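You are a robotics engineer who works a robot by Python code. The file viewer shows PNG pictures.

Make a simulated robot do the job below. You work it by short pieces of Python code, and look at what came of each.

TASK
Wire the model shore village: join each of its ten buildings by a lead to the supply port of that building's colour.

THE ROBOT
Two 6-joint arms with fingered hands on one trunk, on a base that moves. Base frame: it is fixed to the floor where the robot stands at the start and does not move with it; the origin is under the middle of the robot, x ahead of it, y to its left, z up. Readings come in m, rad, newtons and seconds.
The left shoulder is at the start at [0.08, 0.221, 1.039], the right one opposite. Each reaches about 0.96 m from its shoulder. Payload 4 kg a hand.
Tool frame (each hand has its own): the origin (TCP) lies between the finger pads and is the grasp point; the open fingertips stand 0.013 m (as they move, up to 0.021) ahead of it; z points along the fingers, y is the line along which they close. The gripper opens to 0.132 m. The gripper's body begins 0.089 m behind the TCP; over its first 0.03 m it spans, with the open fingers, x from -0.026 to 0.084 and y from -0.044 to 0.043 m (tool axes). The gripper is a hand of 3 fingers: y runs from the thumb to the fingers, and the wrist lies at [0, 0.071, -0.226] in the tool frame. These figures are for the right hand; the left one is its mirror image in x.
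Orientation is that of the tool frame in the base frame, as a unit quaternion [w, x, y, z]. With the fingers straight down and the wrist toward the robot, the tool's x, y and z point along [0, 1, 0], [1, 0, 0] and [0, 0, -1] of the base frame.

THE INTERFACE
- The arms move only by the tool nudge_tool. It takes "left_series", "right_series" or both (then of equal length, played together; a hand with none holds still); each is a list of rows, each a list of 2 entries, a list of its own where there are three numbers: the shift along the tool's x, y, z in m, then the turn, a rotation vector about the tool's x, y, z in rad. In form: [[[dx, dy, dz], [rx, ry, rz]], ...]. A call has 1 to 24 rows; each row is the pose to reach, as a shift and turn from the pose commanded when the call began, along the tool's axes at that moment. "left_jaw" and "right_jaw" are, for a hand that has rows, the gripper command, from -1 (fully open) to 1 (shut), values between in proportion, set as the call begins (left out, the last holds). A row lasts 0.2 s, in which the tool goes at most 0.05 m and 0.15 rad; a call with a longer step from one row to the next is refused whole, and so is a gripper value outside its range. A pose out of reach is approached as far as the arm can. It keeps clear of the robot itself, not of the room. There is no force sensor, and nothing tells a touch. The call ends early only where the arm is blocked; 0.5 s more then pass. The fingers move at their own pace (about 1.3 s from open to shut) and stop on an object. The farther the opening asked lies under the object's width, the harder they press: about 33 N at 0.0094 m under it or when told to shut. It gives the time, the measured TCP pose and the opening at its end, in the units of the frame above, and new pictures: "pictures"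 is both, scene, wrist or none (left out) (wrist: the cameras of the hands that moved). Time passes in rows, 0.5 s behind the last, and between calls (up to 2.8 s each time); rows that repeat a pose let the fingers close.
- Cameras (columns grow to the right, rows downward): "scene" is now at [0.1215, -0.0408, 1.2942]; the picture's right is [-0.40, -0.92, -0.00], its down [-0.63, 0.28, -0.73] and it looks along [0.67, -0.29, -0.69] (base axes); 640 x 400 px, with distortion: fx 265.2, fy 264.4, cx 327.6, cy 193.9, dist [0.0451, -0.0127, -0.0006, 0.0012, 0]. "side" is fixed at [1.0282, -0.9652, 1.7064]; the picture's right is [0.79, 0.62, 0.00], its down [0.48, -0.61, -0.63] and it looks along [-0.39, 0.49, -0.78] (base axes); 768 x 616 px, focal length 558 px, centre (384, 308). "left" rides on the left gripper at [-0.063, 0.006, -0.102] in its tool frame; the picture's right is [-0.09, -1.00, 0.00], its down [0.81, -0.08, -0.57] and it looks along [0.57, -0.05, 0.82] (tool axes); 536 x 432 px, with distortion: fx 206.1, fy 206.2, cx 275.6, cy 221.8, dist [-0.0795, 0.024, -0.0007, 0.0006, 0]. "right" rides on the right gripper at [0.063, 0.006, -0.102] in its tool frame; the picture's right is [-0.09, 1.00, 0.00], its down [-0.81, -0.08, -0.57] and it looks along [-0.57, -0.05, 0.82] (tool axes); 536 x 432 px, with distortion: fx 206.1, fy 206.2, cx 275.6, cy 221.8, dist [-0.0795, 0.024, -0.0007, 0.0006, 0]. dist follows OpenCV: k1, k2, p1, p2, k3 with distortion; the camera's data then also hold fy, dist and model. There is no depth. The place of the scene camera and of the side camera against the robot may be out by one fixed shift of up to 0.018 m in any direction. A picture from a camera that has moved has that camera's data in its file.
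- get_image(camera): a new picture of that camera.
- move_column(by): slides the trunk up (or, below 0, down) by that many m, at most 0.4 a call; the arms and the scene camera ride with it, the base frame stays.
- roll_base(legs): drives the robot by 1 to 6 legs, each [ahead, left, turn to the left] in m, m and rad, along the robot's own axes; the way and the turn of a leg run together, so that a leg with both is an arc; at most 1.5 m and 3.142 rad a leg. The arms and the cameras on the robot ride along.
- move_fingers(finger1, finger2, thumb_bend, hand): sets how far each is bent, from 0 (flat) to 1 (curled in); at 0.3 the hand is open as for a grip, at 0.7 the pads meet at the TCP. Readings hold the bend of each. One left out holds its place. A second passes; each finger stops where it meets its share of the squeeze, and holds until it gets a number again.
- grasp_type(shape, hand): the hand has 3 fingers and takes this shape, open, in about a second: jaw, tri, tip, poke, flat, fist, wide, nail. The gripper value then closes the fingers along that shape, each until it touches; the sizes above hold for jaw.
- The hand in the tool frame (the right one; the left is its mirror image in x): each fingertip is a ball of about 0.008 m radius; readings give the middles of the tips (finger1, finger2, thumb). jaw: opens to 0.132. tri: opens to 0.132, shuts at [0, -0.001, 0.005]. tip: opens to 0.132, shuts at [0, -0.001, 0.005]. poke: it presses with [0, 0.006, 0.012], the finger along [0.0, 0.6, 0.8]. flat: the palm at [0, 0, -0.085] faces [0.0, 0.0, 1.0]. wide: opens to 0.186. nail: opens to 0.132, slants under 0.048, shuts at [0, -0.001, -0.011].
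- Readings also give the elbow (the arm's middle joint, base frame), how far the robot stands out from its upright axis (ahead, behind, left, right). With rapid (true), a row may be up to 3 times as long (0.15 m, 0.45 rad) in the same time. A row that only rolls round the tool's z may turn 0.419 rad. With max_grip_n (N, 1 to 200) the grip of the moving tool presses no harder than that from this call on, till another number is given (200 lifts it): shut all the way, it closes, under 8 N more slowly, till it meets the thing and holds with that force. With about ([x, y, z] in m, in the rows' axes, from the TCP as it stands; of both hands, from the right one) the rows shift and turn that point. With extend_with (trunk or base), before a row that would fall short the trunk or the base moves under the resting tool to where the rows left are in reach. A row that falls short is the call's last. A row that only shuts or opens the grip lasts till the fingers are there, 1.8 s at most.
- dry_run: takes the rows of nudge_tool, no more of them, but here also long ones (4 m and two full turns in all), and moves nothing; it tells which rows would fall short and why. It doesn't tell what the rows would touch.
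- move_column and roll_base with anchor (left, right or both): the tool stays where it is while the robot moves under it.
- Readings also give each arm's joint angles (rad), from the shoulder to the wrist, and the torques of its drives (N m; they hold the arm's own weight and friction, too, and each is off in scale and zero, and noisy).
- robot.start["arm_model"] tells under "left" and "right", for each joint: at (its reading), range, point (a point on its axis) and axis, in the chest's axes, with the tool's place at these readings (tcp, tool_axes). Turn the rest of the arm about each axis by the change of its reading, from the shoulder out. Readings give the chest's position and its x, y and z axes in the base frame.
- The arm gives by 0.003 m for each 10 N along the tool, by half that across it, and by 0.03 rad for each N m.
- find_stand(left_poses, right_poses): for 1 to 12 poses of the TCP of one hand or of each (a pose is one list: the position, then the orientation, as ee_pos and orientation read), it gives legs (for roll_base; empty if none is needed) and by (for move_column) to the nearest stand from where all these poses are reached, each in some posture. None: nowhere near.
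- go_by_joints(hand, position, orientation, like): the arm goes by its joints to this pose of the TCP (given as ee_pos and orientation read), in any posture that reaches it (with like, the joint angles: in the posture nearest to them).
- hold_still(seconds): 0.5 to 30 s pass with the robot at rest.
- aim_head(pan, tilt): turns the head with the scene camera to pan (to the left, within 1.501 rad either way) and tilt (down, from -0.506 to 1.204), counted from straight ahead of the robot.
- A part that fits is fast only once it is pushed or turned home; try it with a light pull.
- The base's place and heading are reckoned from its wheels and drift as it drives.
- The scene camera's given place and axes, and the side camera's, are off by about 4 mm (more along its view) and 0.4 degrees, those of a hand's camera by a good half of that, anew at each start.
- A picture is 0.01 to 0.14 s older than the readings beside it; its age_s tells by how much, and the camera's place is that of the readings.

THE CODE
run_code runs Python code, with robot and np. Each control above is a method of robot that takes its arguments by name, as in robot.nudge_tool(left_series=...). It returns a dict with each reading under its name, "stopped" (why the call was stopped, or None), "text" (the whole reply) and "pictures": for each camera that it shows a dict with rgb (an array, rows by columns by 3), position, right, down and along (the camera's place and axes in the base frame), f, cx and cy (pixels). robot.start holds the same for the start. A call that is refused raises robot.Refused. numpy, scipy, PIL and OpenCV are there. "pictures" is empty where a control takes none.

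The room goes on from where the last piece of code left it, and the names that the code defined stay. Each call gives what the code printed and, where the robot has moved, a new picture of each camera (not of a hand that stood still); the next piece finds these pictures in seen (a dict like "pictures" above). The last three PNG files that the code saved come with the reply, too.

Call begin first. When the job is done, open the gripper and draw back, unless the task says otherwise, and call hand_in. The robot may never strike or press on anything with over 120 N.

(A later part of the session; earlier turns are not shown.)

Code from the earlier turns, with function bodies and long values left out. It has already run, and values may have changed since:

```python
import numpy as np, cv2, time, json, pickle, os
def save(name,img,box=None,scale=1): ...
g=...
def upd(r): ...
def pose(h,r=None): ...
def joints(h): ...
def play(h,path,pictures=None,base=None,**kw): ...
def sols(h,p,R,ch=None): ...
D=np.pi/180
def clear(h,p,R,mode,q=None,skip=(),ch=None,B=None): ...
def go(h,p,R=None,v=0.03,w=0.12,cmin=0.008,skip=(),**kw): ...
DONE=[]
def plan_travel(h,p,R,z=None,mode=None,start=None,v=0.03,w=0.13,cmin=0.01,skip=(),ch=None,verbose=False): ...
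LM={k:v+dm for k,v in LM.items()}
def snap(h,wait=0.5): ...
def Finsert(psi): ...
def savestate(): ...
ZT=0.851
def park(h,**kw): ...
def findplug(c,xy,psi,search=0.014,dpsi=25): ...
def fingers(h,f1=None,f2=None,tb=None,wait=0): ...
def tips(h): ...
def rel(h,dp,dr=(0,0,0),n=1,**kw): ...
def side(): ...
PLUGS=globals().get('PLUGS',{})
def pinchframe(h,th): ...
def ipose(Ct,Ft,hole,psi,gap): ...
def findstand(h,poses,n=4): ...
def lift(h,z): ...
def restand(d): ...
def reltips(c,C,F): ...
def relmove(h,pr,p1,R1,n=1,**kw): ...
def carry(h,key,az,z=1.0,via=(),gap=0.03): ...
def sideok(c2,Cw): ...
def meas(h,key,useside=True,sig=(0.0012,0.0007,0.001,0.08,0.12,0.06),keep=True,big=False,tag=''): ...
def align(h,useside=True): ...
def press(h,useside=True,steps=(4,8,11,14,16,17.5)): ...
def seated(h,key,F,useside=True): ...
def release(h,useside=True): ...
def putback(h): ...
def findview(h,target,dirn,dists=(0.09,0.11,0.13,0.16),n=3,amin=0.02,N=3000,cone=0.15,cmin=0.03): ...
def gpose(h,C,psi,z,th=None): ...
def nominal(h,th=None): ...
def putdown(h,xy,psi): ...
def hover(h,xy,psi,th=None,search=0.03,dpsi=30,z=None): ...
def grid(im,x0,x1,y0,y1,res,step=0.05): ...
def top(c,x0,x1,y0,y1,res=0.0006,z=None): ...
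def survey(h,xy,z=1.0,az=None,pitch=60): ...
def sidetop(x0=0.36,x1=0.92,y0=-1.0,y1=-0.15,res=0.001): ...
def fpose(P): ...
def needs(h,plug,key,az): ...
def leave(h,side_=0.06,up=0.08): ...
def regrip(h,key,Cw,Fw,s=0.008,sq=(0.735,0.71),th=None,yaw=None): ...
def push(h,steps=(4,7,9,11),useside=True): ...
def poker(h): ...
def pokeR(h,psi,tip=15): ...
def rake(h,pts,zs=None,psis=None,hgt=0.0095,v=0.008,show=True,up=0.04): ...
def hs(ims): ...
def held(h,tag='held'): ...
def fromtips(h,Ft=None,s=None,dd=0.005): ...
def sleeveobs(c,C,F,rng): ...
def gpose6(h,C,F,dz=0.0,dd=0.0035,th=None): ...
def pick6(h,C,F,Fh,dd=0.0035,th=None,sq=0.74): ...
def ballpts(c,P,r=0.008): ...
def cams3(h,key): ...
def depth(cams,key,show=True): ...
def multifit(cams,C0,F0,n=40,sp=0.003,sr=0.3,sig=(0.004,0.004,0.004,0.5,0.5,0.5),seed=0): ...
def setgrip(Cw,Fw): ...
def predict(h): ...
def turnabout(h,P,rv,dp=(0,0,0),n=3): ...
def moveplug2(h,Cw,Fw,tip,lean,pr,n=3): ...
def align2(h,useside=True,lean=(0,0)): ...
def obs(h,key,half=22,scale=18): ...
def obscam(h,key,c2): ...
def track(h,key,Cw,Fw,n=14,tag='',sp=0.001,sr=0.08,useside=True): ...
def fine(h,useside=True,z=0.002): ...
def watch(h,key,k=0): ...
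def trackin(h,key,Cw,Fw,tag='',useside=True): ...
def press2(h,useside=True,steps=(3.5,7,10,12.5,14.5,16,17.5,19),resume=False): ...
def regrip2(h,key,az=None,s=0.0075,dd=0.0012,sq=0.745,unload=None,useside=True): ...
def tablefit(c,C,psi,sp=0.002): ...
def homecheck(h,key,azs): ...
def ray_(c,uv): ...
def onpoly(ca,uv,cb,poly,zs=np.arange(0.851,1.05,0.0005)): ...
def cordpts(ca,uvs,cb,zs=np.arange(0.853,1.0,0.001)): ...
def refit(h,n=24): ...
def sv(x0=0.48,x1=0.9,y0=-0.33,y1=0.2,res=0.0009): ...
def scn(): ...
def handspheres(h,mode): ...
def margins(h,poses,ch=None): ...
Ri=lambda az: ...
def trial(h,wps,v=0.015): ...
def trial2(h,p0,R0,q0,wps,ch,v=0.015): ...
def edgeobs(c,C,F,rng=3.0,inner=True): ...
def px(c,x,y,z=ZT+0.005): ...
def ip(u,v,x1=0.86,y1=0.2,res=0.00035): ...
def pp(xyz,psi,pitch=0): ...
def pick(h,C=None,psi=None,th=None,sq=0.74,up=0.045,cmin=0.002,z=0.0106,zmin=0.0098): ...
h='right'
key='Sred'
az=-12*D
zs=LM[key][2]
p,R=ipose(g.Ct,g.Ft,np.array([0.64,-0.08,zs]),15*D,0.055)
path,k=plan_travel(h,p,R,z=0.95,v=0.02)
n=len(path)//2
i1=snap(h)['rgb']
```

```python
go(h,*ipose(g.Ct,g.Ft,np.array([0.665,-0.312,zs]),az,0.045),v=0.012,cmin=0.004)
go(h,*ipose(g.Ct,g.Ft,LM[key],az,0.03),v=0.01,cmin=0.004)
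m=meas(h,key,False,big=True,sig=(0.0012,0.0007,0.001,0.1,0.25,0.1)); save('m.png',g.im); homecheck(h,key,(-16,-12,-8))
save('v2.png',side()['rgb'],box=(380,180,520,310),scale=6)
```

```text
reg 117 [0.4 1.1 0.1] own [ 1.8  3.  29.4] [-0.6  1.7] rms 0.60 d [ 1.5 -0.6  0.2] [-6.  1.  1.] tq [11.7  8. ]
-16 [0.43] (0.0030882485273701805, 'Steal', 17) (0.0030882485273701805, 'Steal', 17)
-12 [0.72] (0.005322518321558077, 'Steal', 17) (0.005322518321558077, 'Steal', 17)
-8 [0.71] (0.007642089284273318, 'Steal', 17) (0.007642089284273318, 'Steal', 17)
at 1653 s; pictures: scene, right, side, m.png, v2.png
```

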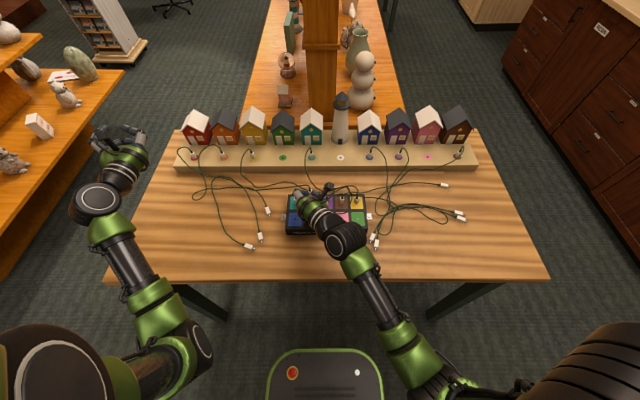

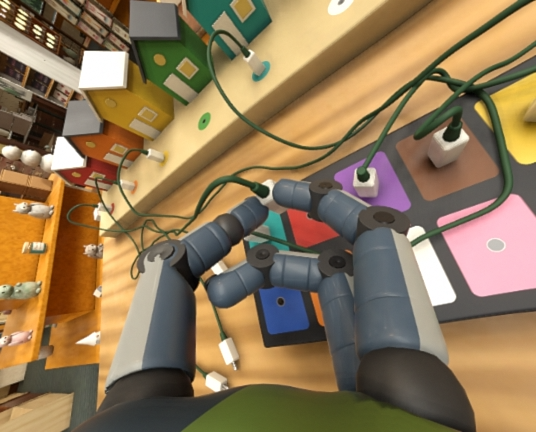

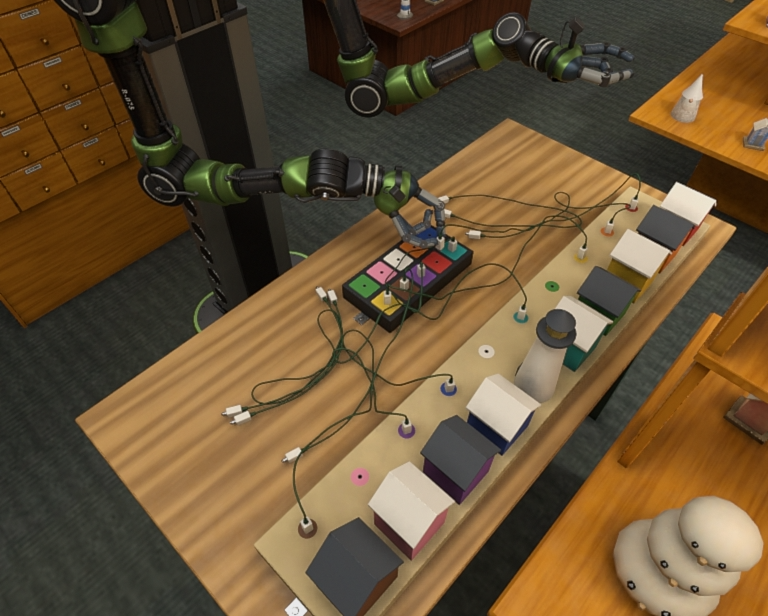

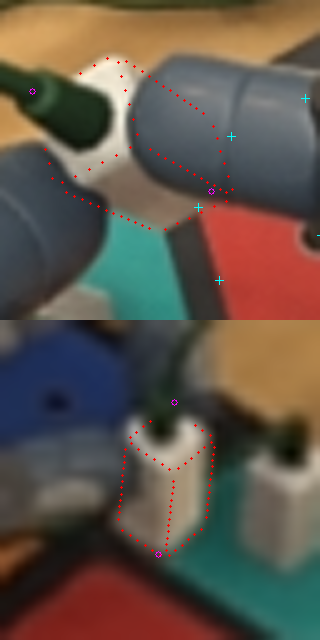

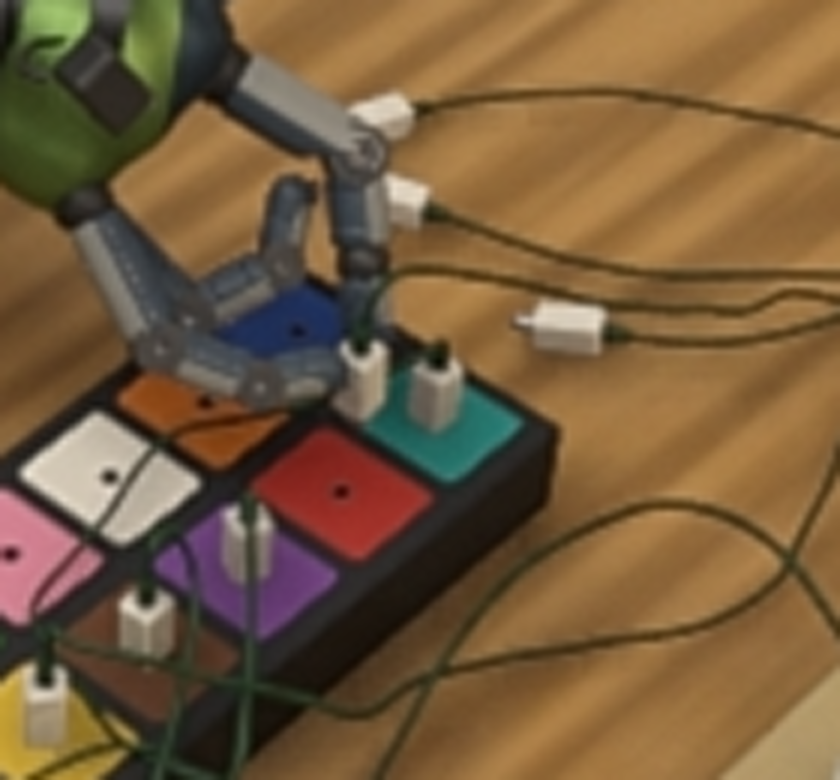

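```python
az=g.az=-8*D; go(h,*ipose(g.Ct,g.Ft,LM[key]+[-0.001,-0.001,0],az,0.028),v=0.01,cmin=0.004); align2(h)
```

```text
reg 113 [ 0.8  2.5 -0.2] own [-1.1 -1.  27.8] [-0.3 -0.7] rms 0.49 d [ 0.3 -0.   0.2] [-2. -0. -1.] tq [11.7  7.3]
 sc 47 [25, 31] n14 tip [-0.6  0.1 14. ] lean [0.3 0.2] tips [[-8.3, -10.6, -4.1], [-7.6, 11.5, -7.0]] hz 43.9 gap 22.2 tq [11.6  8.3]
 sc 49 [26, 31] n14 tip [ 0.6 -0.5  4.5] lean [0.7 0.3] tips [[-8.2, -11.4, -3.6], [-7.5, 11.4, -7.0]] hz 34.3 gap 23.1 tq [12.1  7.6]
 sc 48 [26, 31] n14 tip [-0.3  0.7  2.7] lean [0.8 0.6] tips [[-8.2, -11.3, -4.1], [-7.5, 11.7, -6.6]] hz 32.4 gap 23.1 tq [10.2  7.1]
 sc 47 [26, 29] n14 tip [-0.3  0.3  1.8] lean [0.6 0.5] tips [[-8.4, -11.3, -4.4], [-7.7, 11.7, -6.6]] hz 31.8 gap 23.1 tq [11.8  7.9]
clear at home (0.004894578152008737, 'Steal', 17)
at 1660 s; pictures: scene, right, side, m.png
```

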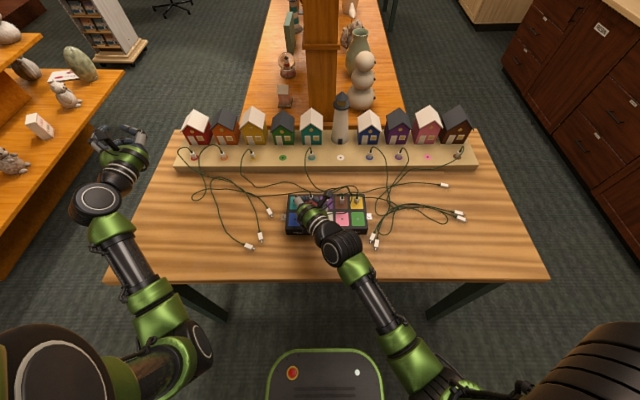

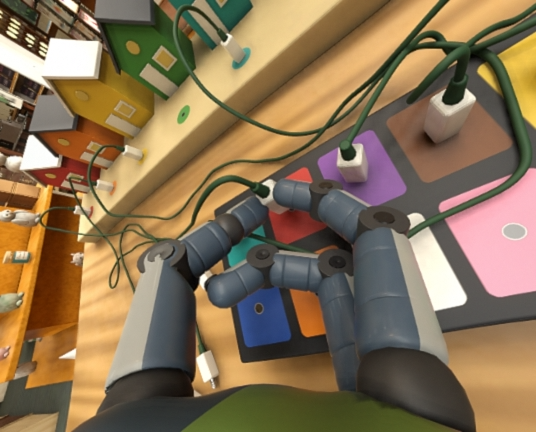

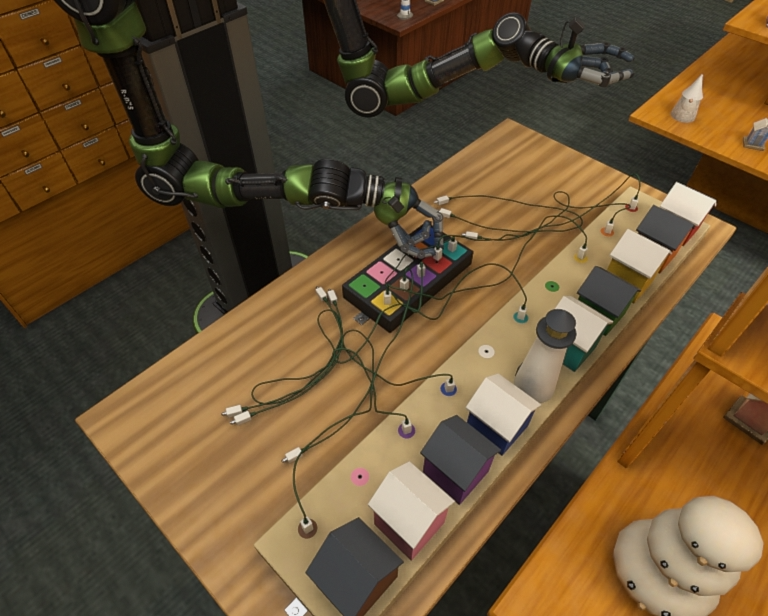

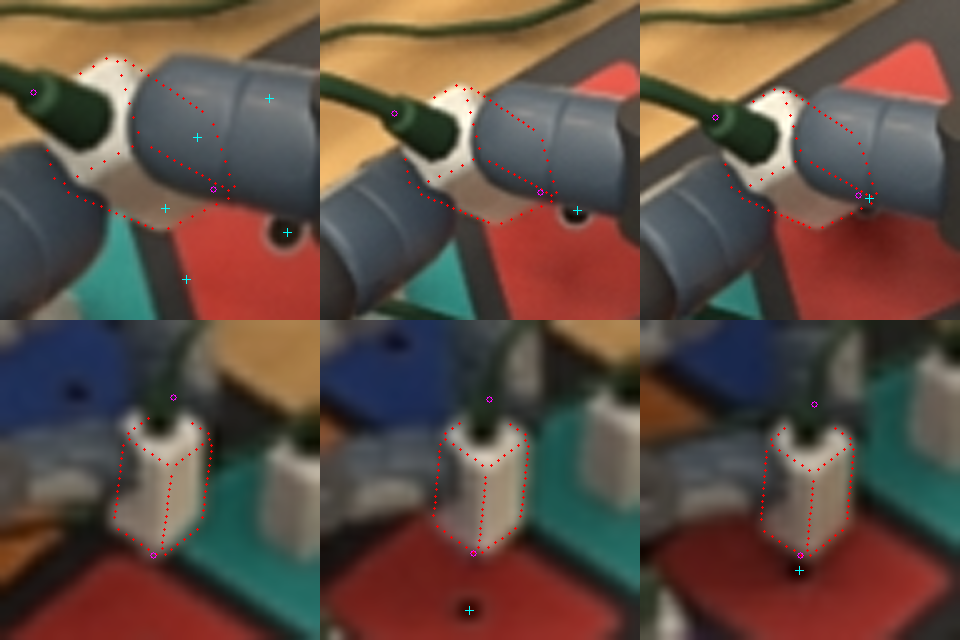

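```python
ok=press2(h); print(ok,g.r[h+'_bend'])
```

```text
3.5 sc 46 n6 tip [-0.2 -0.2 -2.1] lean [-0.2  1.3] yaw -6 tips [[-8.5, -11.2, -4.5], [-7.4, 11.7, -7.1]] hz 27.9 gap 23.1 tq [9.4 5.9]
 7.0 sc 46 n6 tip [-0.3 -0.3 -3.5] lean [0.8 0.5] yaw -6 tips [[-8.2, -11.1, -4.3], [-7.1, 11.7, -7.0]] hz 26.0 gap 23.1 tq [8.4 4.2]
10.0 sc 47 n6 tip [-0.3 -0.3 -4.6] lean [1.2 0.8] yaw -7 tips [[-8.0, -11.3, -4.2], [-6.9, 11.6, -7.1]] hz 24.7 gap 23.1 tq [5.4 3.6]
12.5 sc 46 n6 tip [-0.2 -0.3 -7.7] lean [1.8 0.8] yaw -6 tips [[-7.9, -11.2, -4.3], [-6.7, 11.6, -7.0]] hz 21.5 gap 23.1 tq [6.2 3.7]
14.5 sc 44 n6 tip [-0.2 -0.2 -8.6] lean [1.  1.3] yaw -5 tips [[-7.7, -11.1, -4.4], [-6.4, 11.9, -6.6]] hz 20.4 gap 23.1 tq [6.3 2.6]
True [0.71, 1.0, 0.67]
at 1667 s; pictures: scene, right, side, m.png
```

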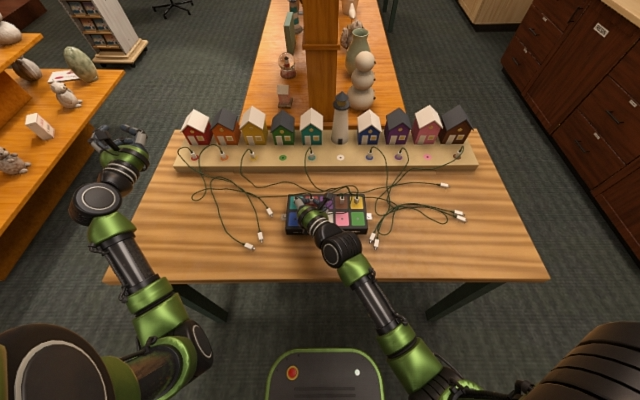

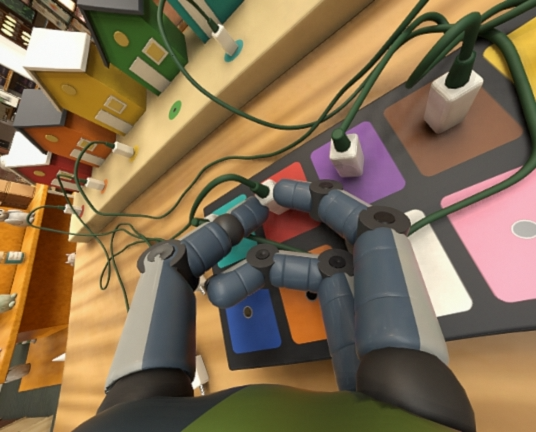

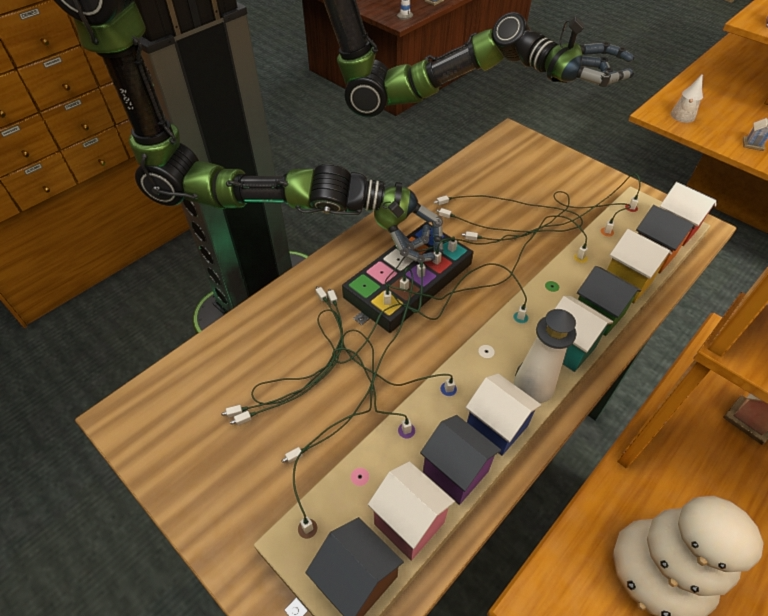

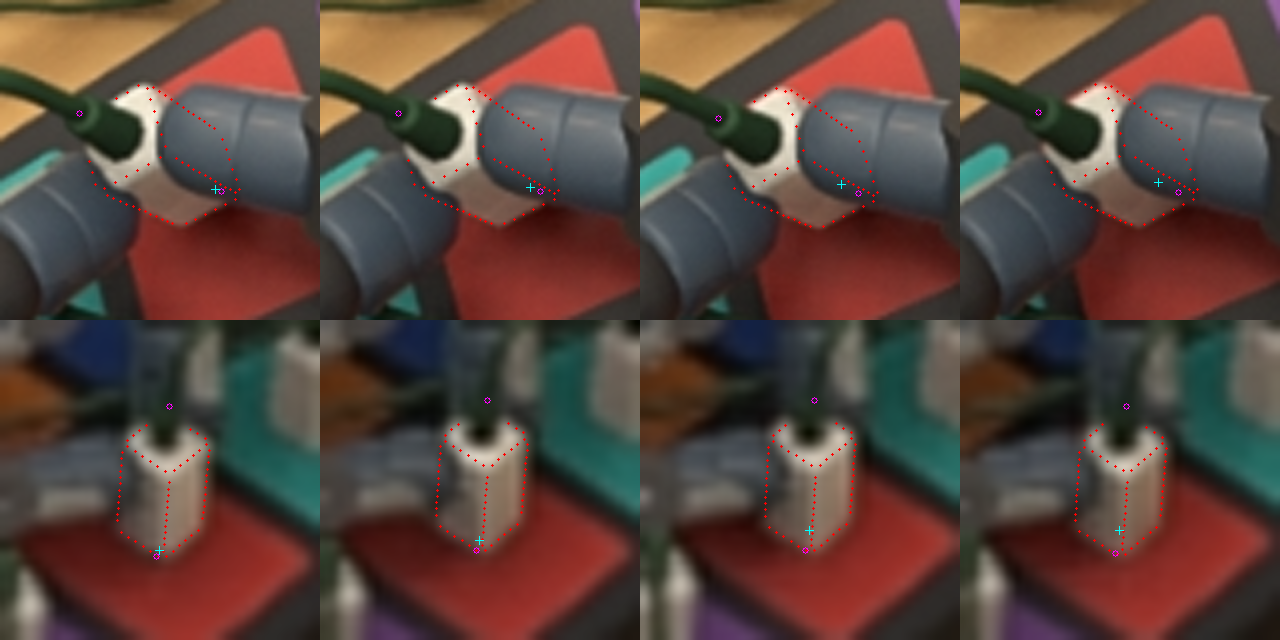

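```python
src='''
def release2(h,f1=0.668,tb=0.652):
    key=g.key; rel(h,[0,0,max(0,(g.pressed+g.dz)/1000+0.0008)],n=2); fingers(h,f1,None,tb); tp=tips(h); print('gap %.1f'%(1000*np.linalg.norm(tp[0]-tp[2])),g.r[h+'_bend'])
    if np.linalg.norm(tp[0]-tp[2])<0.0295: fingers(h,f1-0.02,None,tb-0.01); tp=tips(h); print('gap %.1f'%(1000*np.linalg.norm(tp[0]-tp[2])),g.r[h+'_bend'])
    assert np.linalg.norm(tp[0]-tp[2])>0.029
    if key not in DONE: DONE.append(key)
    savestate(); back=-np.array([np.cos(g.az),np.sin(g.az),0])
    rel(h,back*0.016+[0,0,0.012],n=3); rel(h,back*0.016+[0,0,0.022],n=3)
    F=g.m['F']; seated(h,key,Finsert(np.arctan2(F[1,2],F[0,2])),True)
'''
open('/workdir/lib32.py','w').write(src); exec(src)
release2(h); go(h,pose(h)[0]+[-0.03,0,0.05],v=0.015,cmin=0.003)
c=survey(h,(0.56,-0.2),1.0,pitch=58); save('v1.png',top(c,0.50,0.80,-0.42,0.08,0.0005,ZT+0.015)); save('v2.png',sv(0.48,0.95,-0.5,0.22,0.0007))
```

```text
gap 34.1 [0.66, 1.0, 0.65]
seated Sred tip [-0.1 -0.  -8.8] lean [-0.7  1.1] rms 0.68 reg 159
at 1676 s; pictures: scene, right, side, s.png, v1.png, v2.png
```

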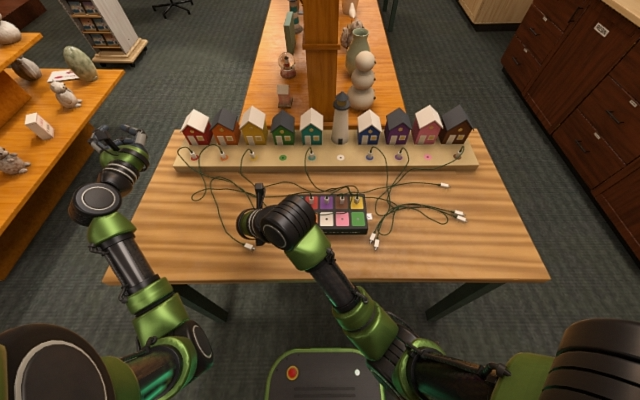

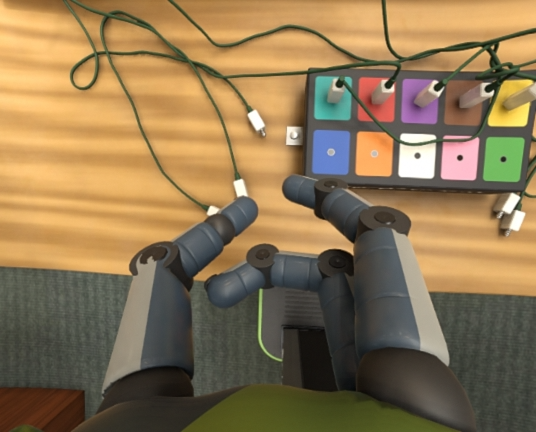

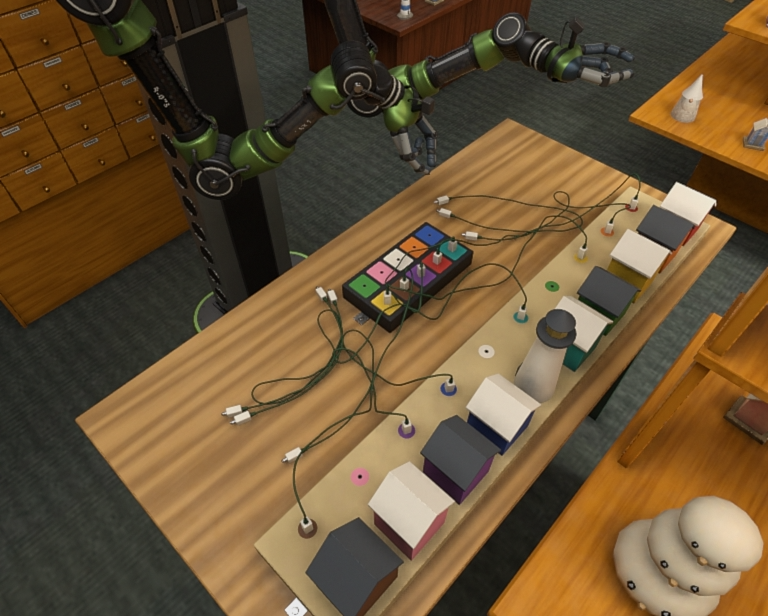

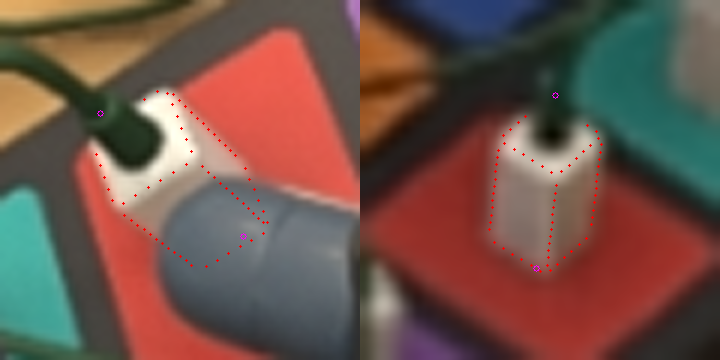

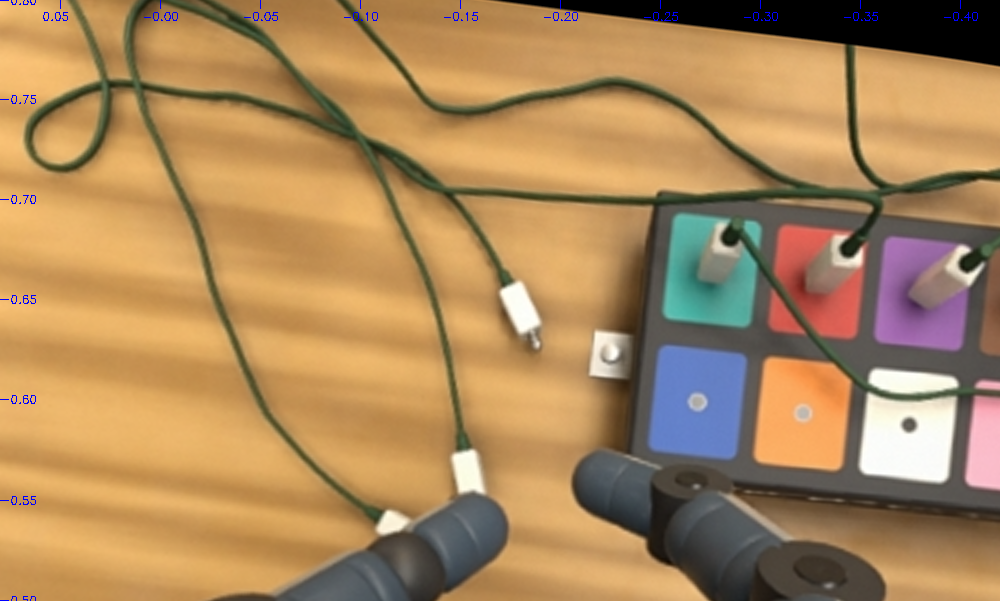

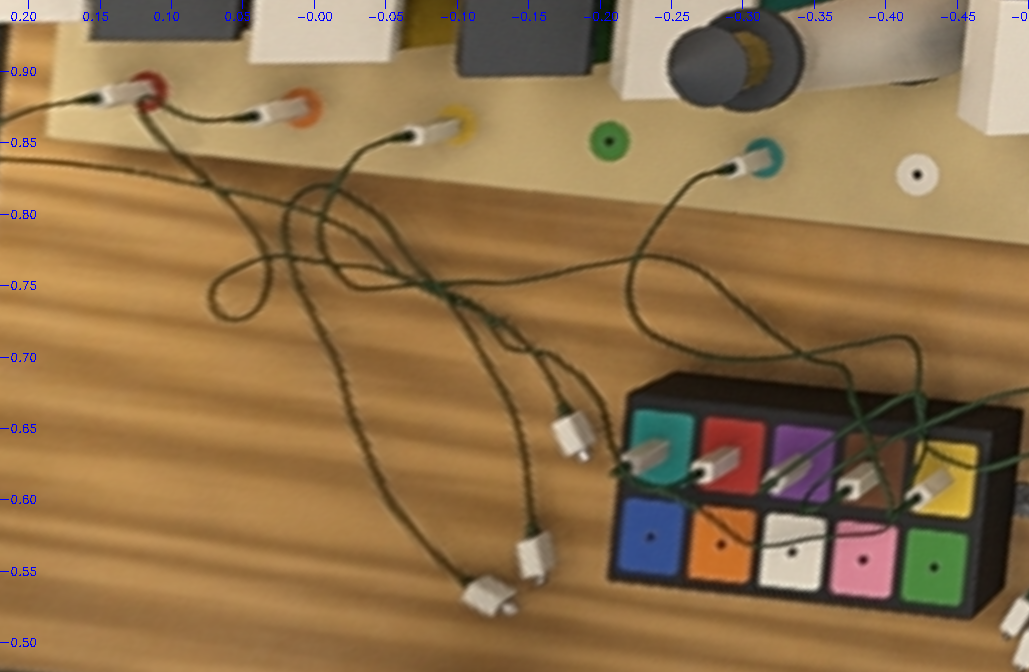

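```python
c2=survey(h,(0.52,-0.15),0.96,pitch=58)
for k,(xy,ps) in dict(I1=((0.645,-0.178),-158),J1=((0.562,-0.154),-175),J2=((0.533,-0.12),-122)).items():
    C,psi,F,info=findplug(c2,xy,ps*D,0.012,18); PLUGS[k]=(C,psi); print(k,C.round(4),round(psi/D,1),round(info['score']),round(info['rms'],2))
save('v1.png',top(c2,0.50,0.72,-0.30,-0.04,0.0004))
for k,key in (('I1','Sorange'),('J1','Hgreen'),('J2','Hgreen')):
  for hh in ('left','right'):
    ns=needs(hh,k,key,0); ns[1]=gpose(hh,*PLUGS[k],0.06)
    print(k,hh,margins(hh,ns),clear(hh,*ns[0],'pinch',skip=('table',)),[f for f in findstand(hh,ns,12) if f[2][1]<0.01][:2])
```

```text
I1 [ 0.6474 -0.1797  0.857 ] -154.6 165 0.75
J1 [ 0.5623 -0.153   0.857 ] -169.1 177 0.55
J2 [ 0.5339 -0.1194  0.857 ] -120.6 162 0.47
I1 left [0.24, 0.15, 0.49, 0.23] (0.03159915796534342, 'supply', 18) [(-0.302, 0.34, array([-0.   , -0.   ,  0.099]), 1.46), (-0.292, 0.34, array([-0.   , -0.   ,  0.139]), 1.5)]
I1 right [-9, -9, 0.56, 0.29] (0.014633393176481931, 'supply', 4) []
J1 left [0.13, 0.03, 1.18, 0.92] (0.034543167485583684, 'supply', 18) [(-0.275, 0.32, array([-0.   , -0.   ,  0.139]), 1.5), (-0.216, 0.37, array([ 0.039, -0.   ,  0.179]), 1.54)]
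J1 right [0.42, 0.4, 0.95, 1.25] (0.024199937074386096, 'supply', 4) [(-0.27, 0.3, array([ 0.   ,  0.   , -0.021]), 1.34), (-0.234, 0.27, array([ 0.   ,  0.   , -0.061]), 1.3)]
J2 left [-0.14, -0.05, 1.18, 0.92] (0.09874814791663411, 'supply', 14) []
J2 right [-9, -9, 0.95, 1.25] (0.0872376441040038, 'supply', 4) []
at 1677 s; pictures: scene, right, side, v1.png
```

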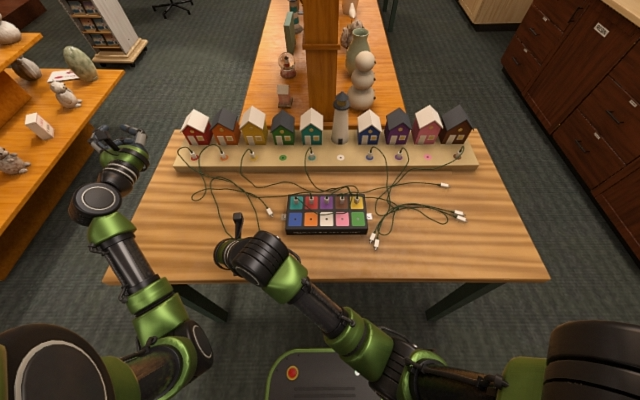

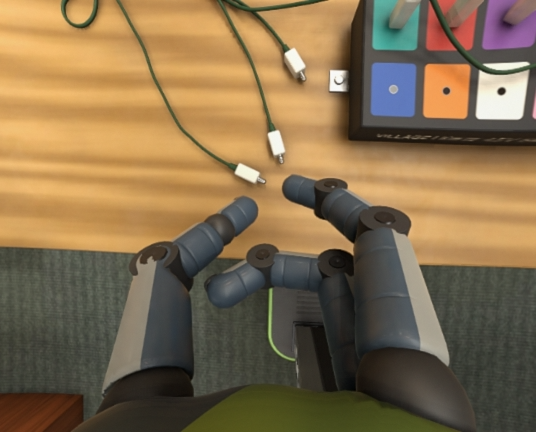

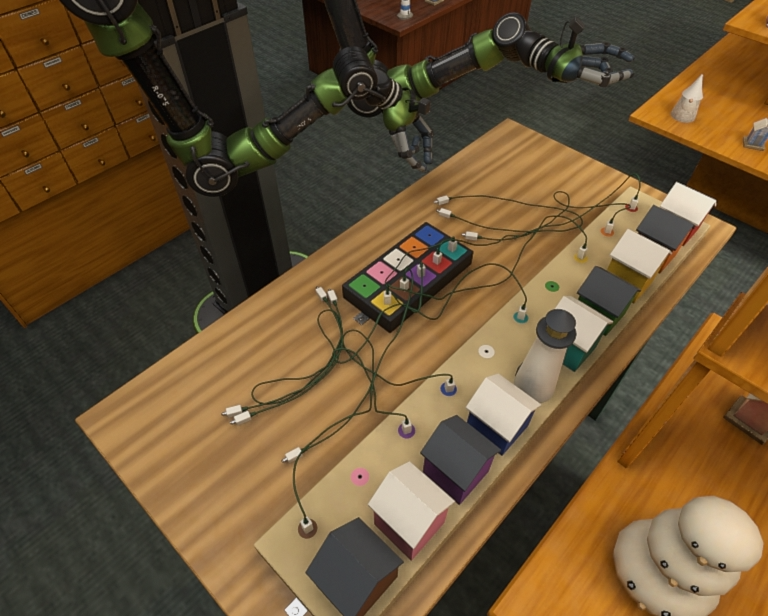

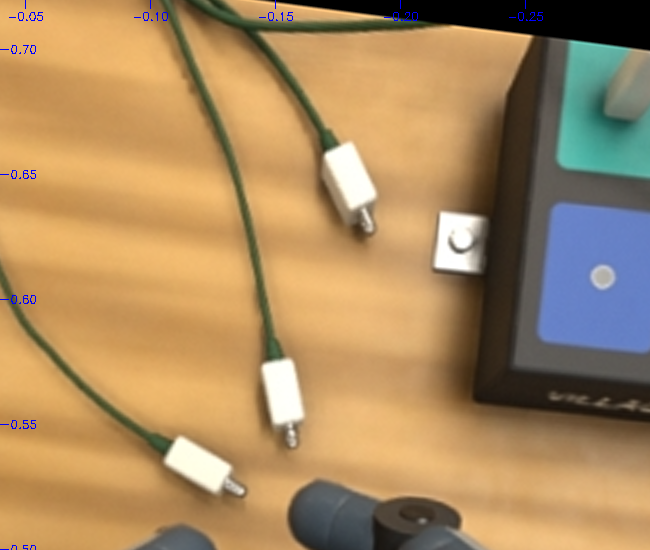

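```python
park('right'); upd(robot.move_column(by=0.10)); h='left'
hover(h,*PLUGS['I1'],search=0.008,dpsi=10); save('p.png',g.im); print(joints(h).round(2))
g.Ct,g.Ft=nominal(h); homecheck(h,'Sorange',(-20,-10,0,10,20,30))
for a_ in (-10,0,10,20): print(a_,[(round(m,2),q.round(2).tolist()) for m,q in sols(h,*ipose(g.Ct,g.Ft,LM['Sorange'],a_*D,0.0))])
```

```text
plug [ 0.65  -0.178  0.857] -154.6 rms 0.71 score 114
[ 0.14  0.48  0.    1.08  0.74 -1.52  2.65]
-20 [0.8] (0.0056247777391267365, 'supply', 0) (0.045340333188015926, 'Steal', 0)
-10 [0.78] (0.0056247777391267365, 'supply', 0) (0.045606450807735184, 'table', 0)
0 [0.79] (0.0056247777391267365, 'supply', 0) (0.045606450807735184, 'table', 0)
10 [0.07] (0.0056247777391267365, 'supply', 0) (0.045606450807735184, 'table', 0)
20 [0.38] (0.0056247777391267365, 'supply', 0) (0.04432954161290132, 'Sred', 14)
30 [0.5] (0.0056247777391267365, 'supply', 0) (0.039959839356685956, 'Spurple', 17)
-10 [(0.75, [-0.36, -0.32, 0.0, 1.82, 1.18, -0.44, 1.11]), (0.75, [-0.36, -0.32, 0.0, 1.82, -1.96, 0.44, -2.04])]
0 [(0.76, [-0.51, -0.31, 0.0, 1.81, 0.52, -0.18, 1.82]), (0.24, [-0.51, -0.31, 0.0, 1.81, -2.62, 0.18, -1.33])]
10 [(-0.01, [-0.64, -0.27, 0.0, 1.78, -0.89, -0.27, -3.01]), (0.61, [-0.64, -0.27, 0.0, 1.78, 2.25, 0.27, 0.13])]
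20 [(0.33, [-0.74, -0.21, 0.0, 1.73, -1.19, -0.52, -2.67]), (0.84, [-0.74, -0.21, 0.0, 1.73, 1.95, 0.52, 0.47])]
at 1692 s; pictures: scene, right, left, side, p.png
```

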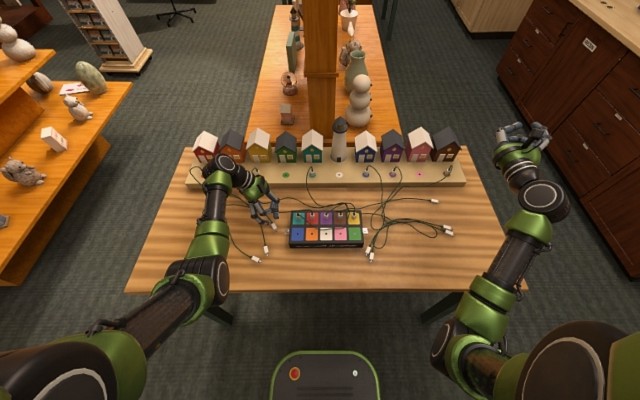

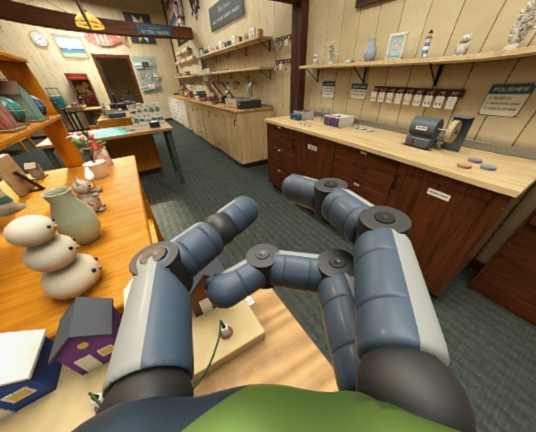

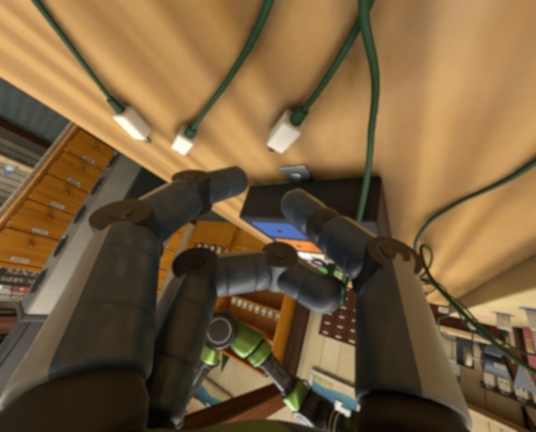

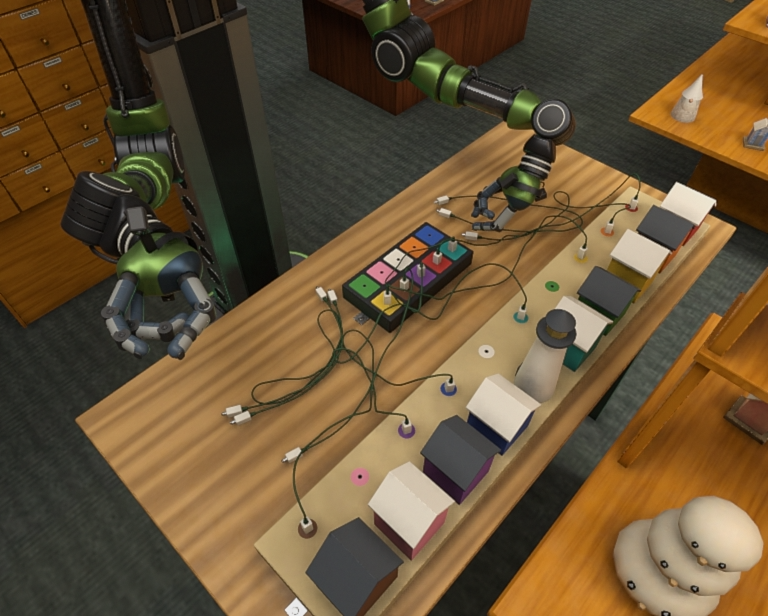

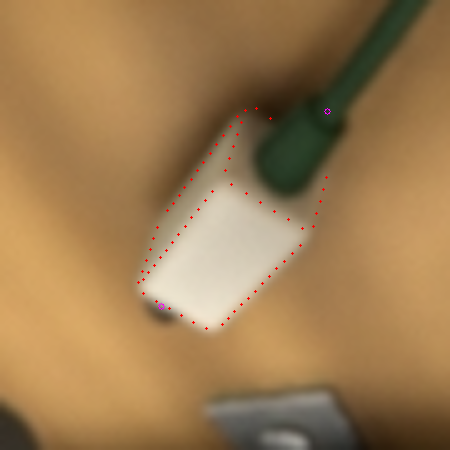

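```python
pick(h); homecheck(h,'Sorange',(-20,-10,0))
```

```text
tips [[-1.1, 21.1, -3.9], [-6.7, -15.9, -4.3]] sc 42 hz 10.5 err -0.7 -0.2 -0.1 [0.62, 1.0, 0.67]
bend [0.71, 1.0, 0.67]
refit [21.2, 21.1, 21.1, 21.1, 21.0] [1.2 0.1 0. ] [-1.1  1.4  4.2] tips [[-6.2, 13.3, -5.0], [-8.0, -12.2, -5.5]]
gap 25.5
-20 [0.86] (0.00896532105462445, 'supply', 2) (0.045448636282676716, 'table', 11)
-10 [0.83] (0.00896532105462445, 'supply', 2) (0.045448636282676716, 'table', 11)
0 [0.82] (0.00896532105462445, 'supply', 2) (0.045448636282676716, 'table', 11)
at 1699 s; pictures: scene, left, side, p.png
```

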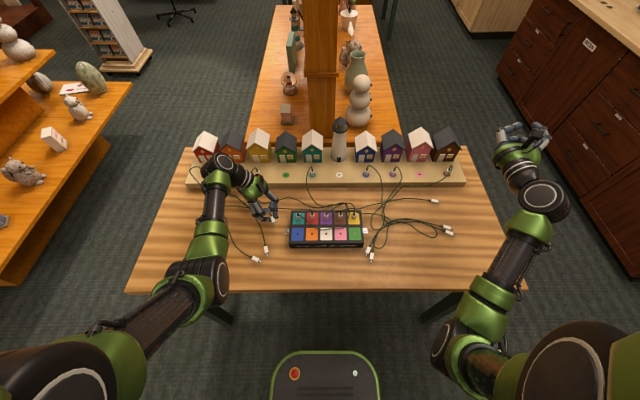

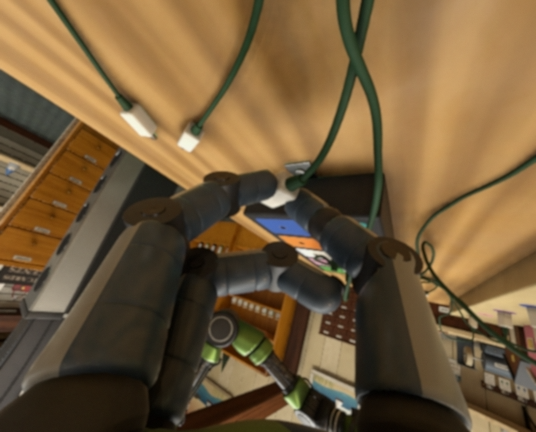

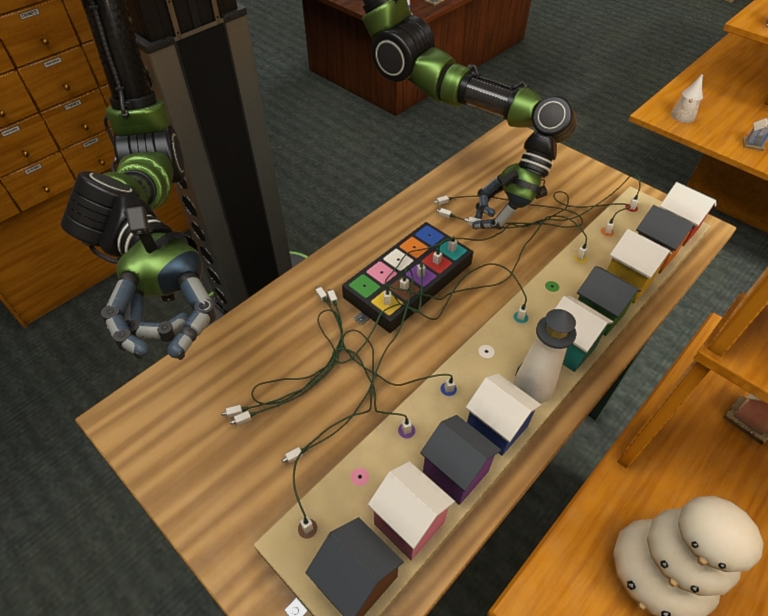

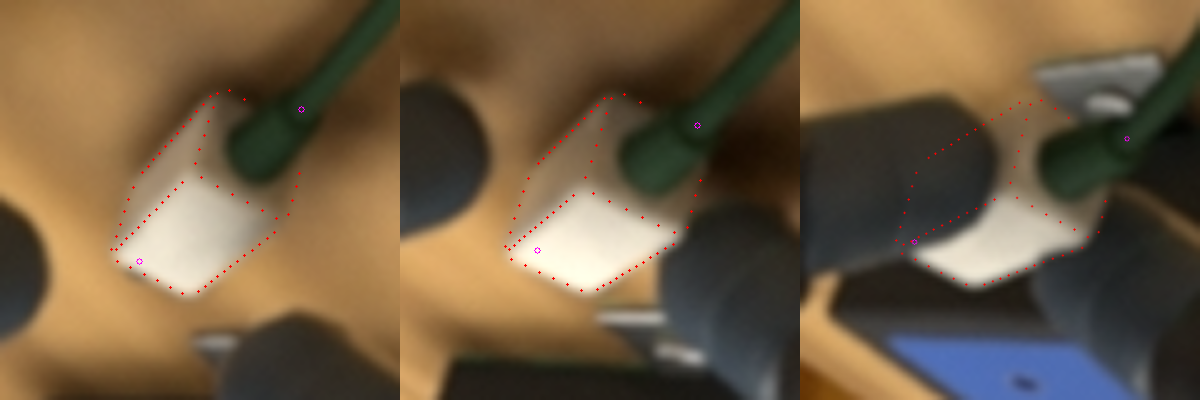

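```python
fingers(h,0.775,None,0.665,wait=0.6); tp=tips(h); print('gap %.1f'%(1000*np.linalg.norm(tp[0]-tp[2])),g.r[h+'_bend']); save('p.png',refit(h))
key='Sorange'; az=-12*D; g.key=key; g.az=az; zs=LM[key][2]
p,R=ipose(g.Ct,g.Ft,np.array([0.60,-0.20,zs]),az,0.05)
path,k=plan_travel(h,p,R,z=0.95,v=0.02); print([(c['m'],c['c']) for c in k] if path is None else (k['m'],k['c'],len(path),k['q'].round(2)))
for a,b in path[::4]: print((a+b@g.Ct).round(3),(b@g.Ft[:,0]).round(2))
assert len(path)<30
play(h,path); homecheck(h,'Sorange',(-20,-12,0))
save('v2.png',side()['rgb'],box=(380,130,660,340),scale=3)
```

```text
gap 25.2 [0.71, 1.0, 0.68]
refit [23.0, 23.0, 23.0, 22.9, 22.9] [ 1.5  0.2 -0.4] [-5.3  1.7  6.5] tips [[-6.0, 13.5, -3.6], [-8.8, -11.4, -6.0]]
(0.273, (0.0519, 'supply', 14), 15, array([ 0.2 , -0.33,  0.  ,  1.93,  1.43, -1.08,  0.95]))
[ 0.647 -0.182  0.92 ] [-0.95 -0.3   0.03]
[ 0.637 -0.185  0.942] [-0.92 -0.2  -0.33]
[ 0.624 -0.191  0.948] [-0.67 -0.09 -0.73]
[ 0.609 -0.197  0.958] [-0.25 -0.01 -0.97]
-20 [0.87] (0.008895311123883318, 'supply', 2) (0.044777368146098395, 'Sred', 0)
-12 [0.84] (0.008895311123883318, 'supply', 2) (0.04615279368679538, 'table', 11)
0 [0.83] (0.008895311123883318, 'supply', 2) (0.04615279368679538, 'table', 11)
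at 1705 s; pictures: scene, left, side, p.png, v2.png
```

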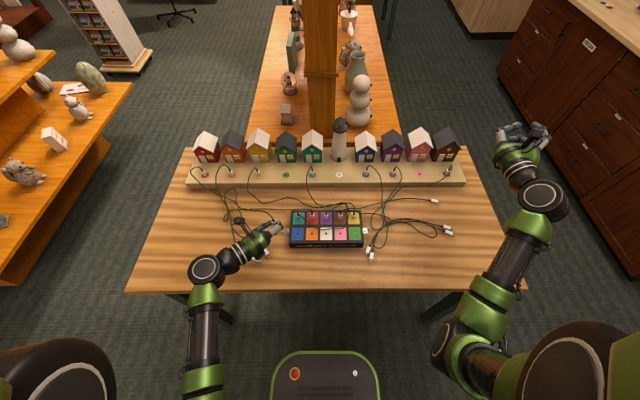

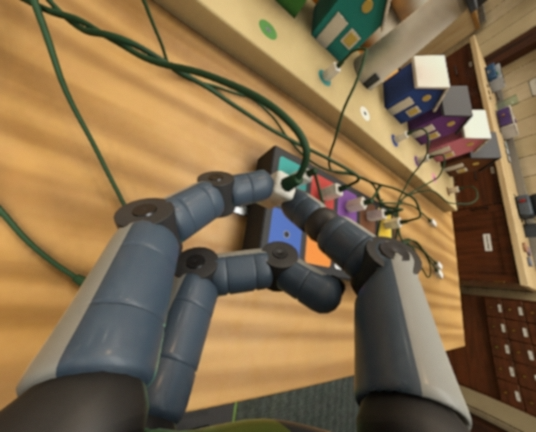

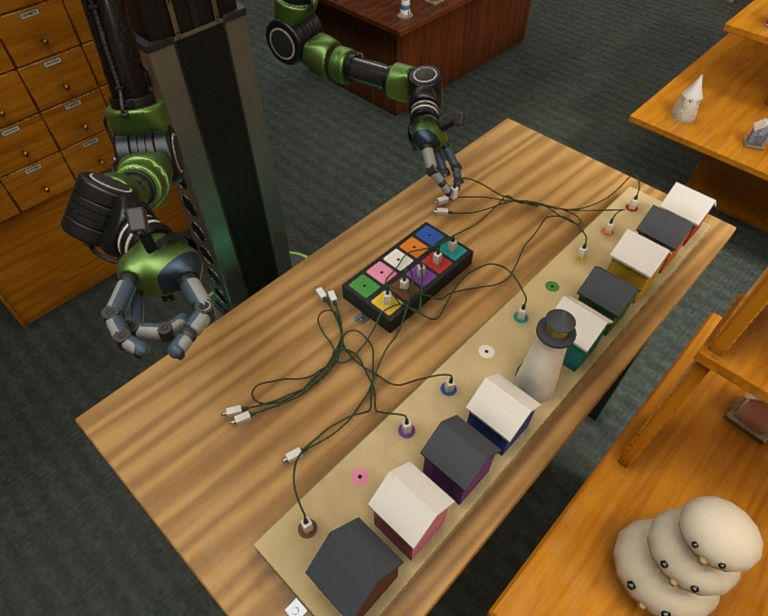

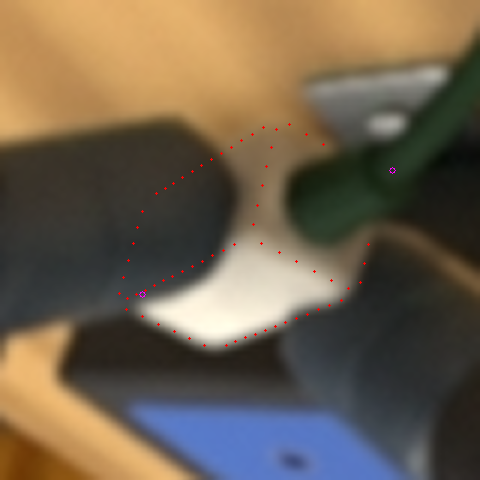

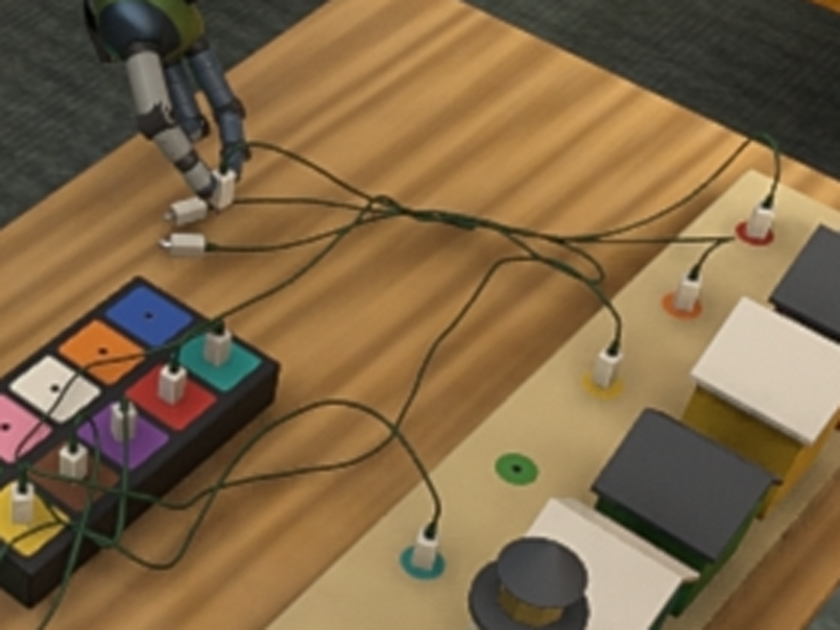

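```python
s2=side(); save('v2.png',s2['rgb'],box=(440,160,660,260),scale=6)
c=snap('left'); save('v1.png',c['rgb'],box=(0,0,340,220),scale=3)
sc_=robot.get_image(camera='scene')['pictures']['scene']; save('r.png',sc_['rgb'],box=(180,150,320,270),scale=7)
```

```text
at 1705 s; pictures: scene, side, v2.png, v1.png, r.png
```

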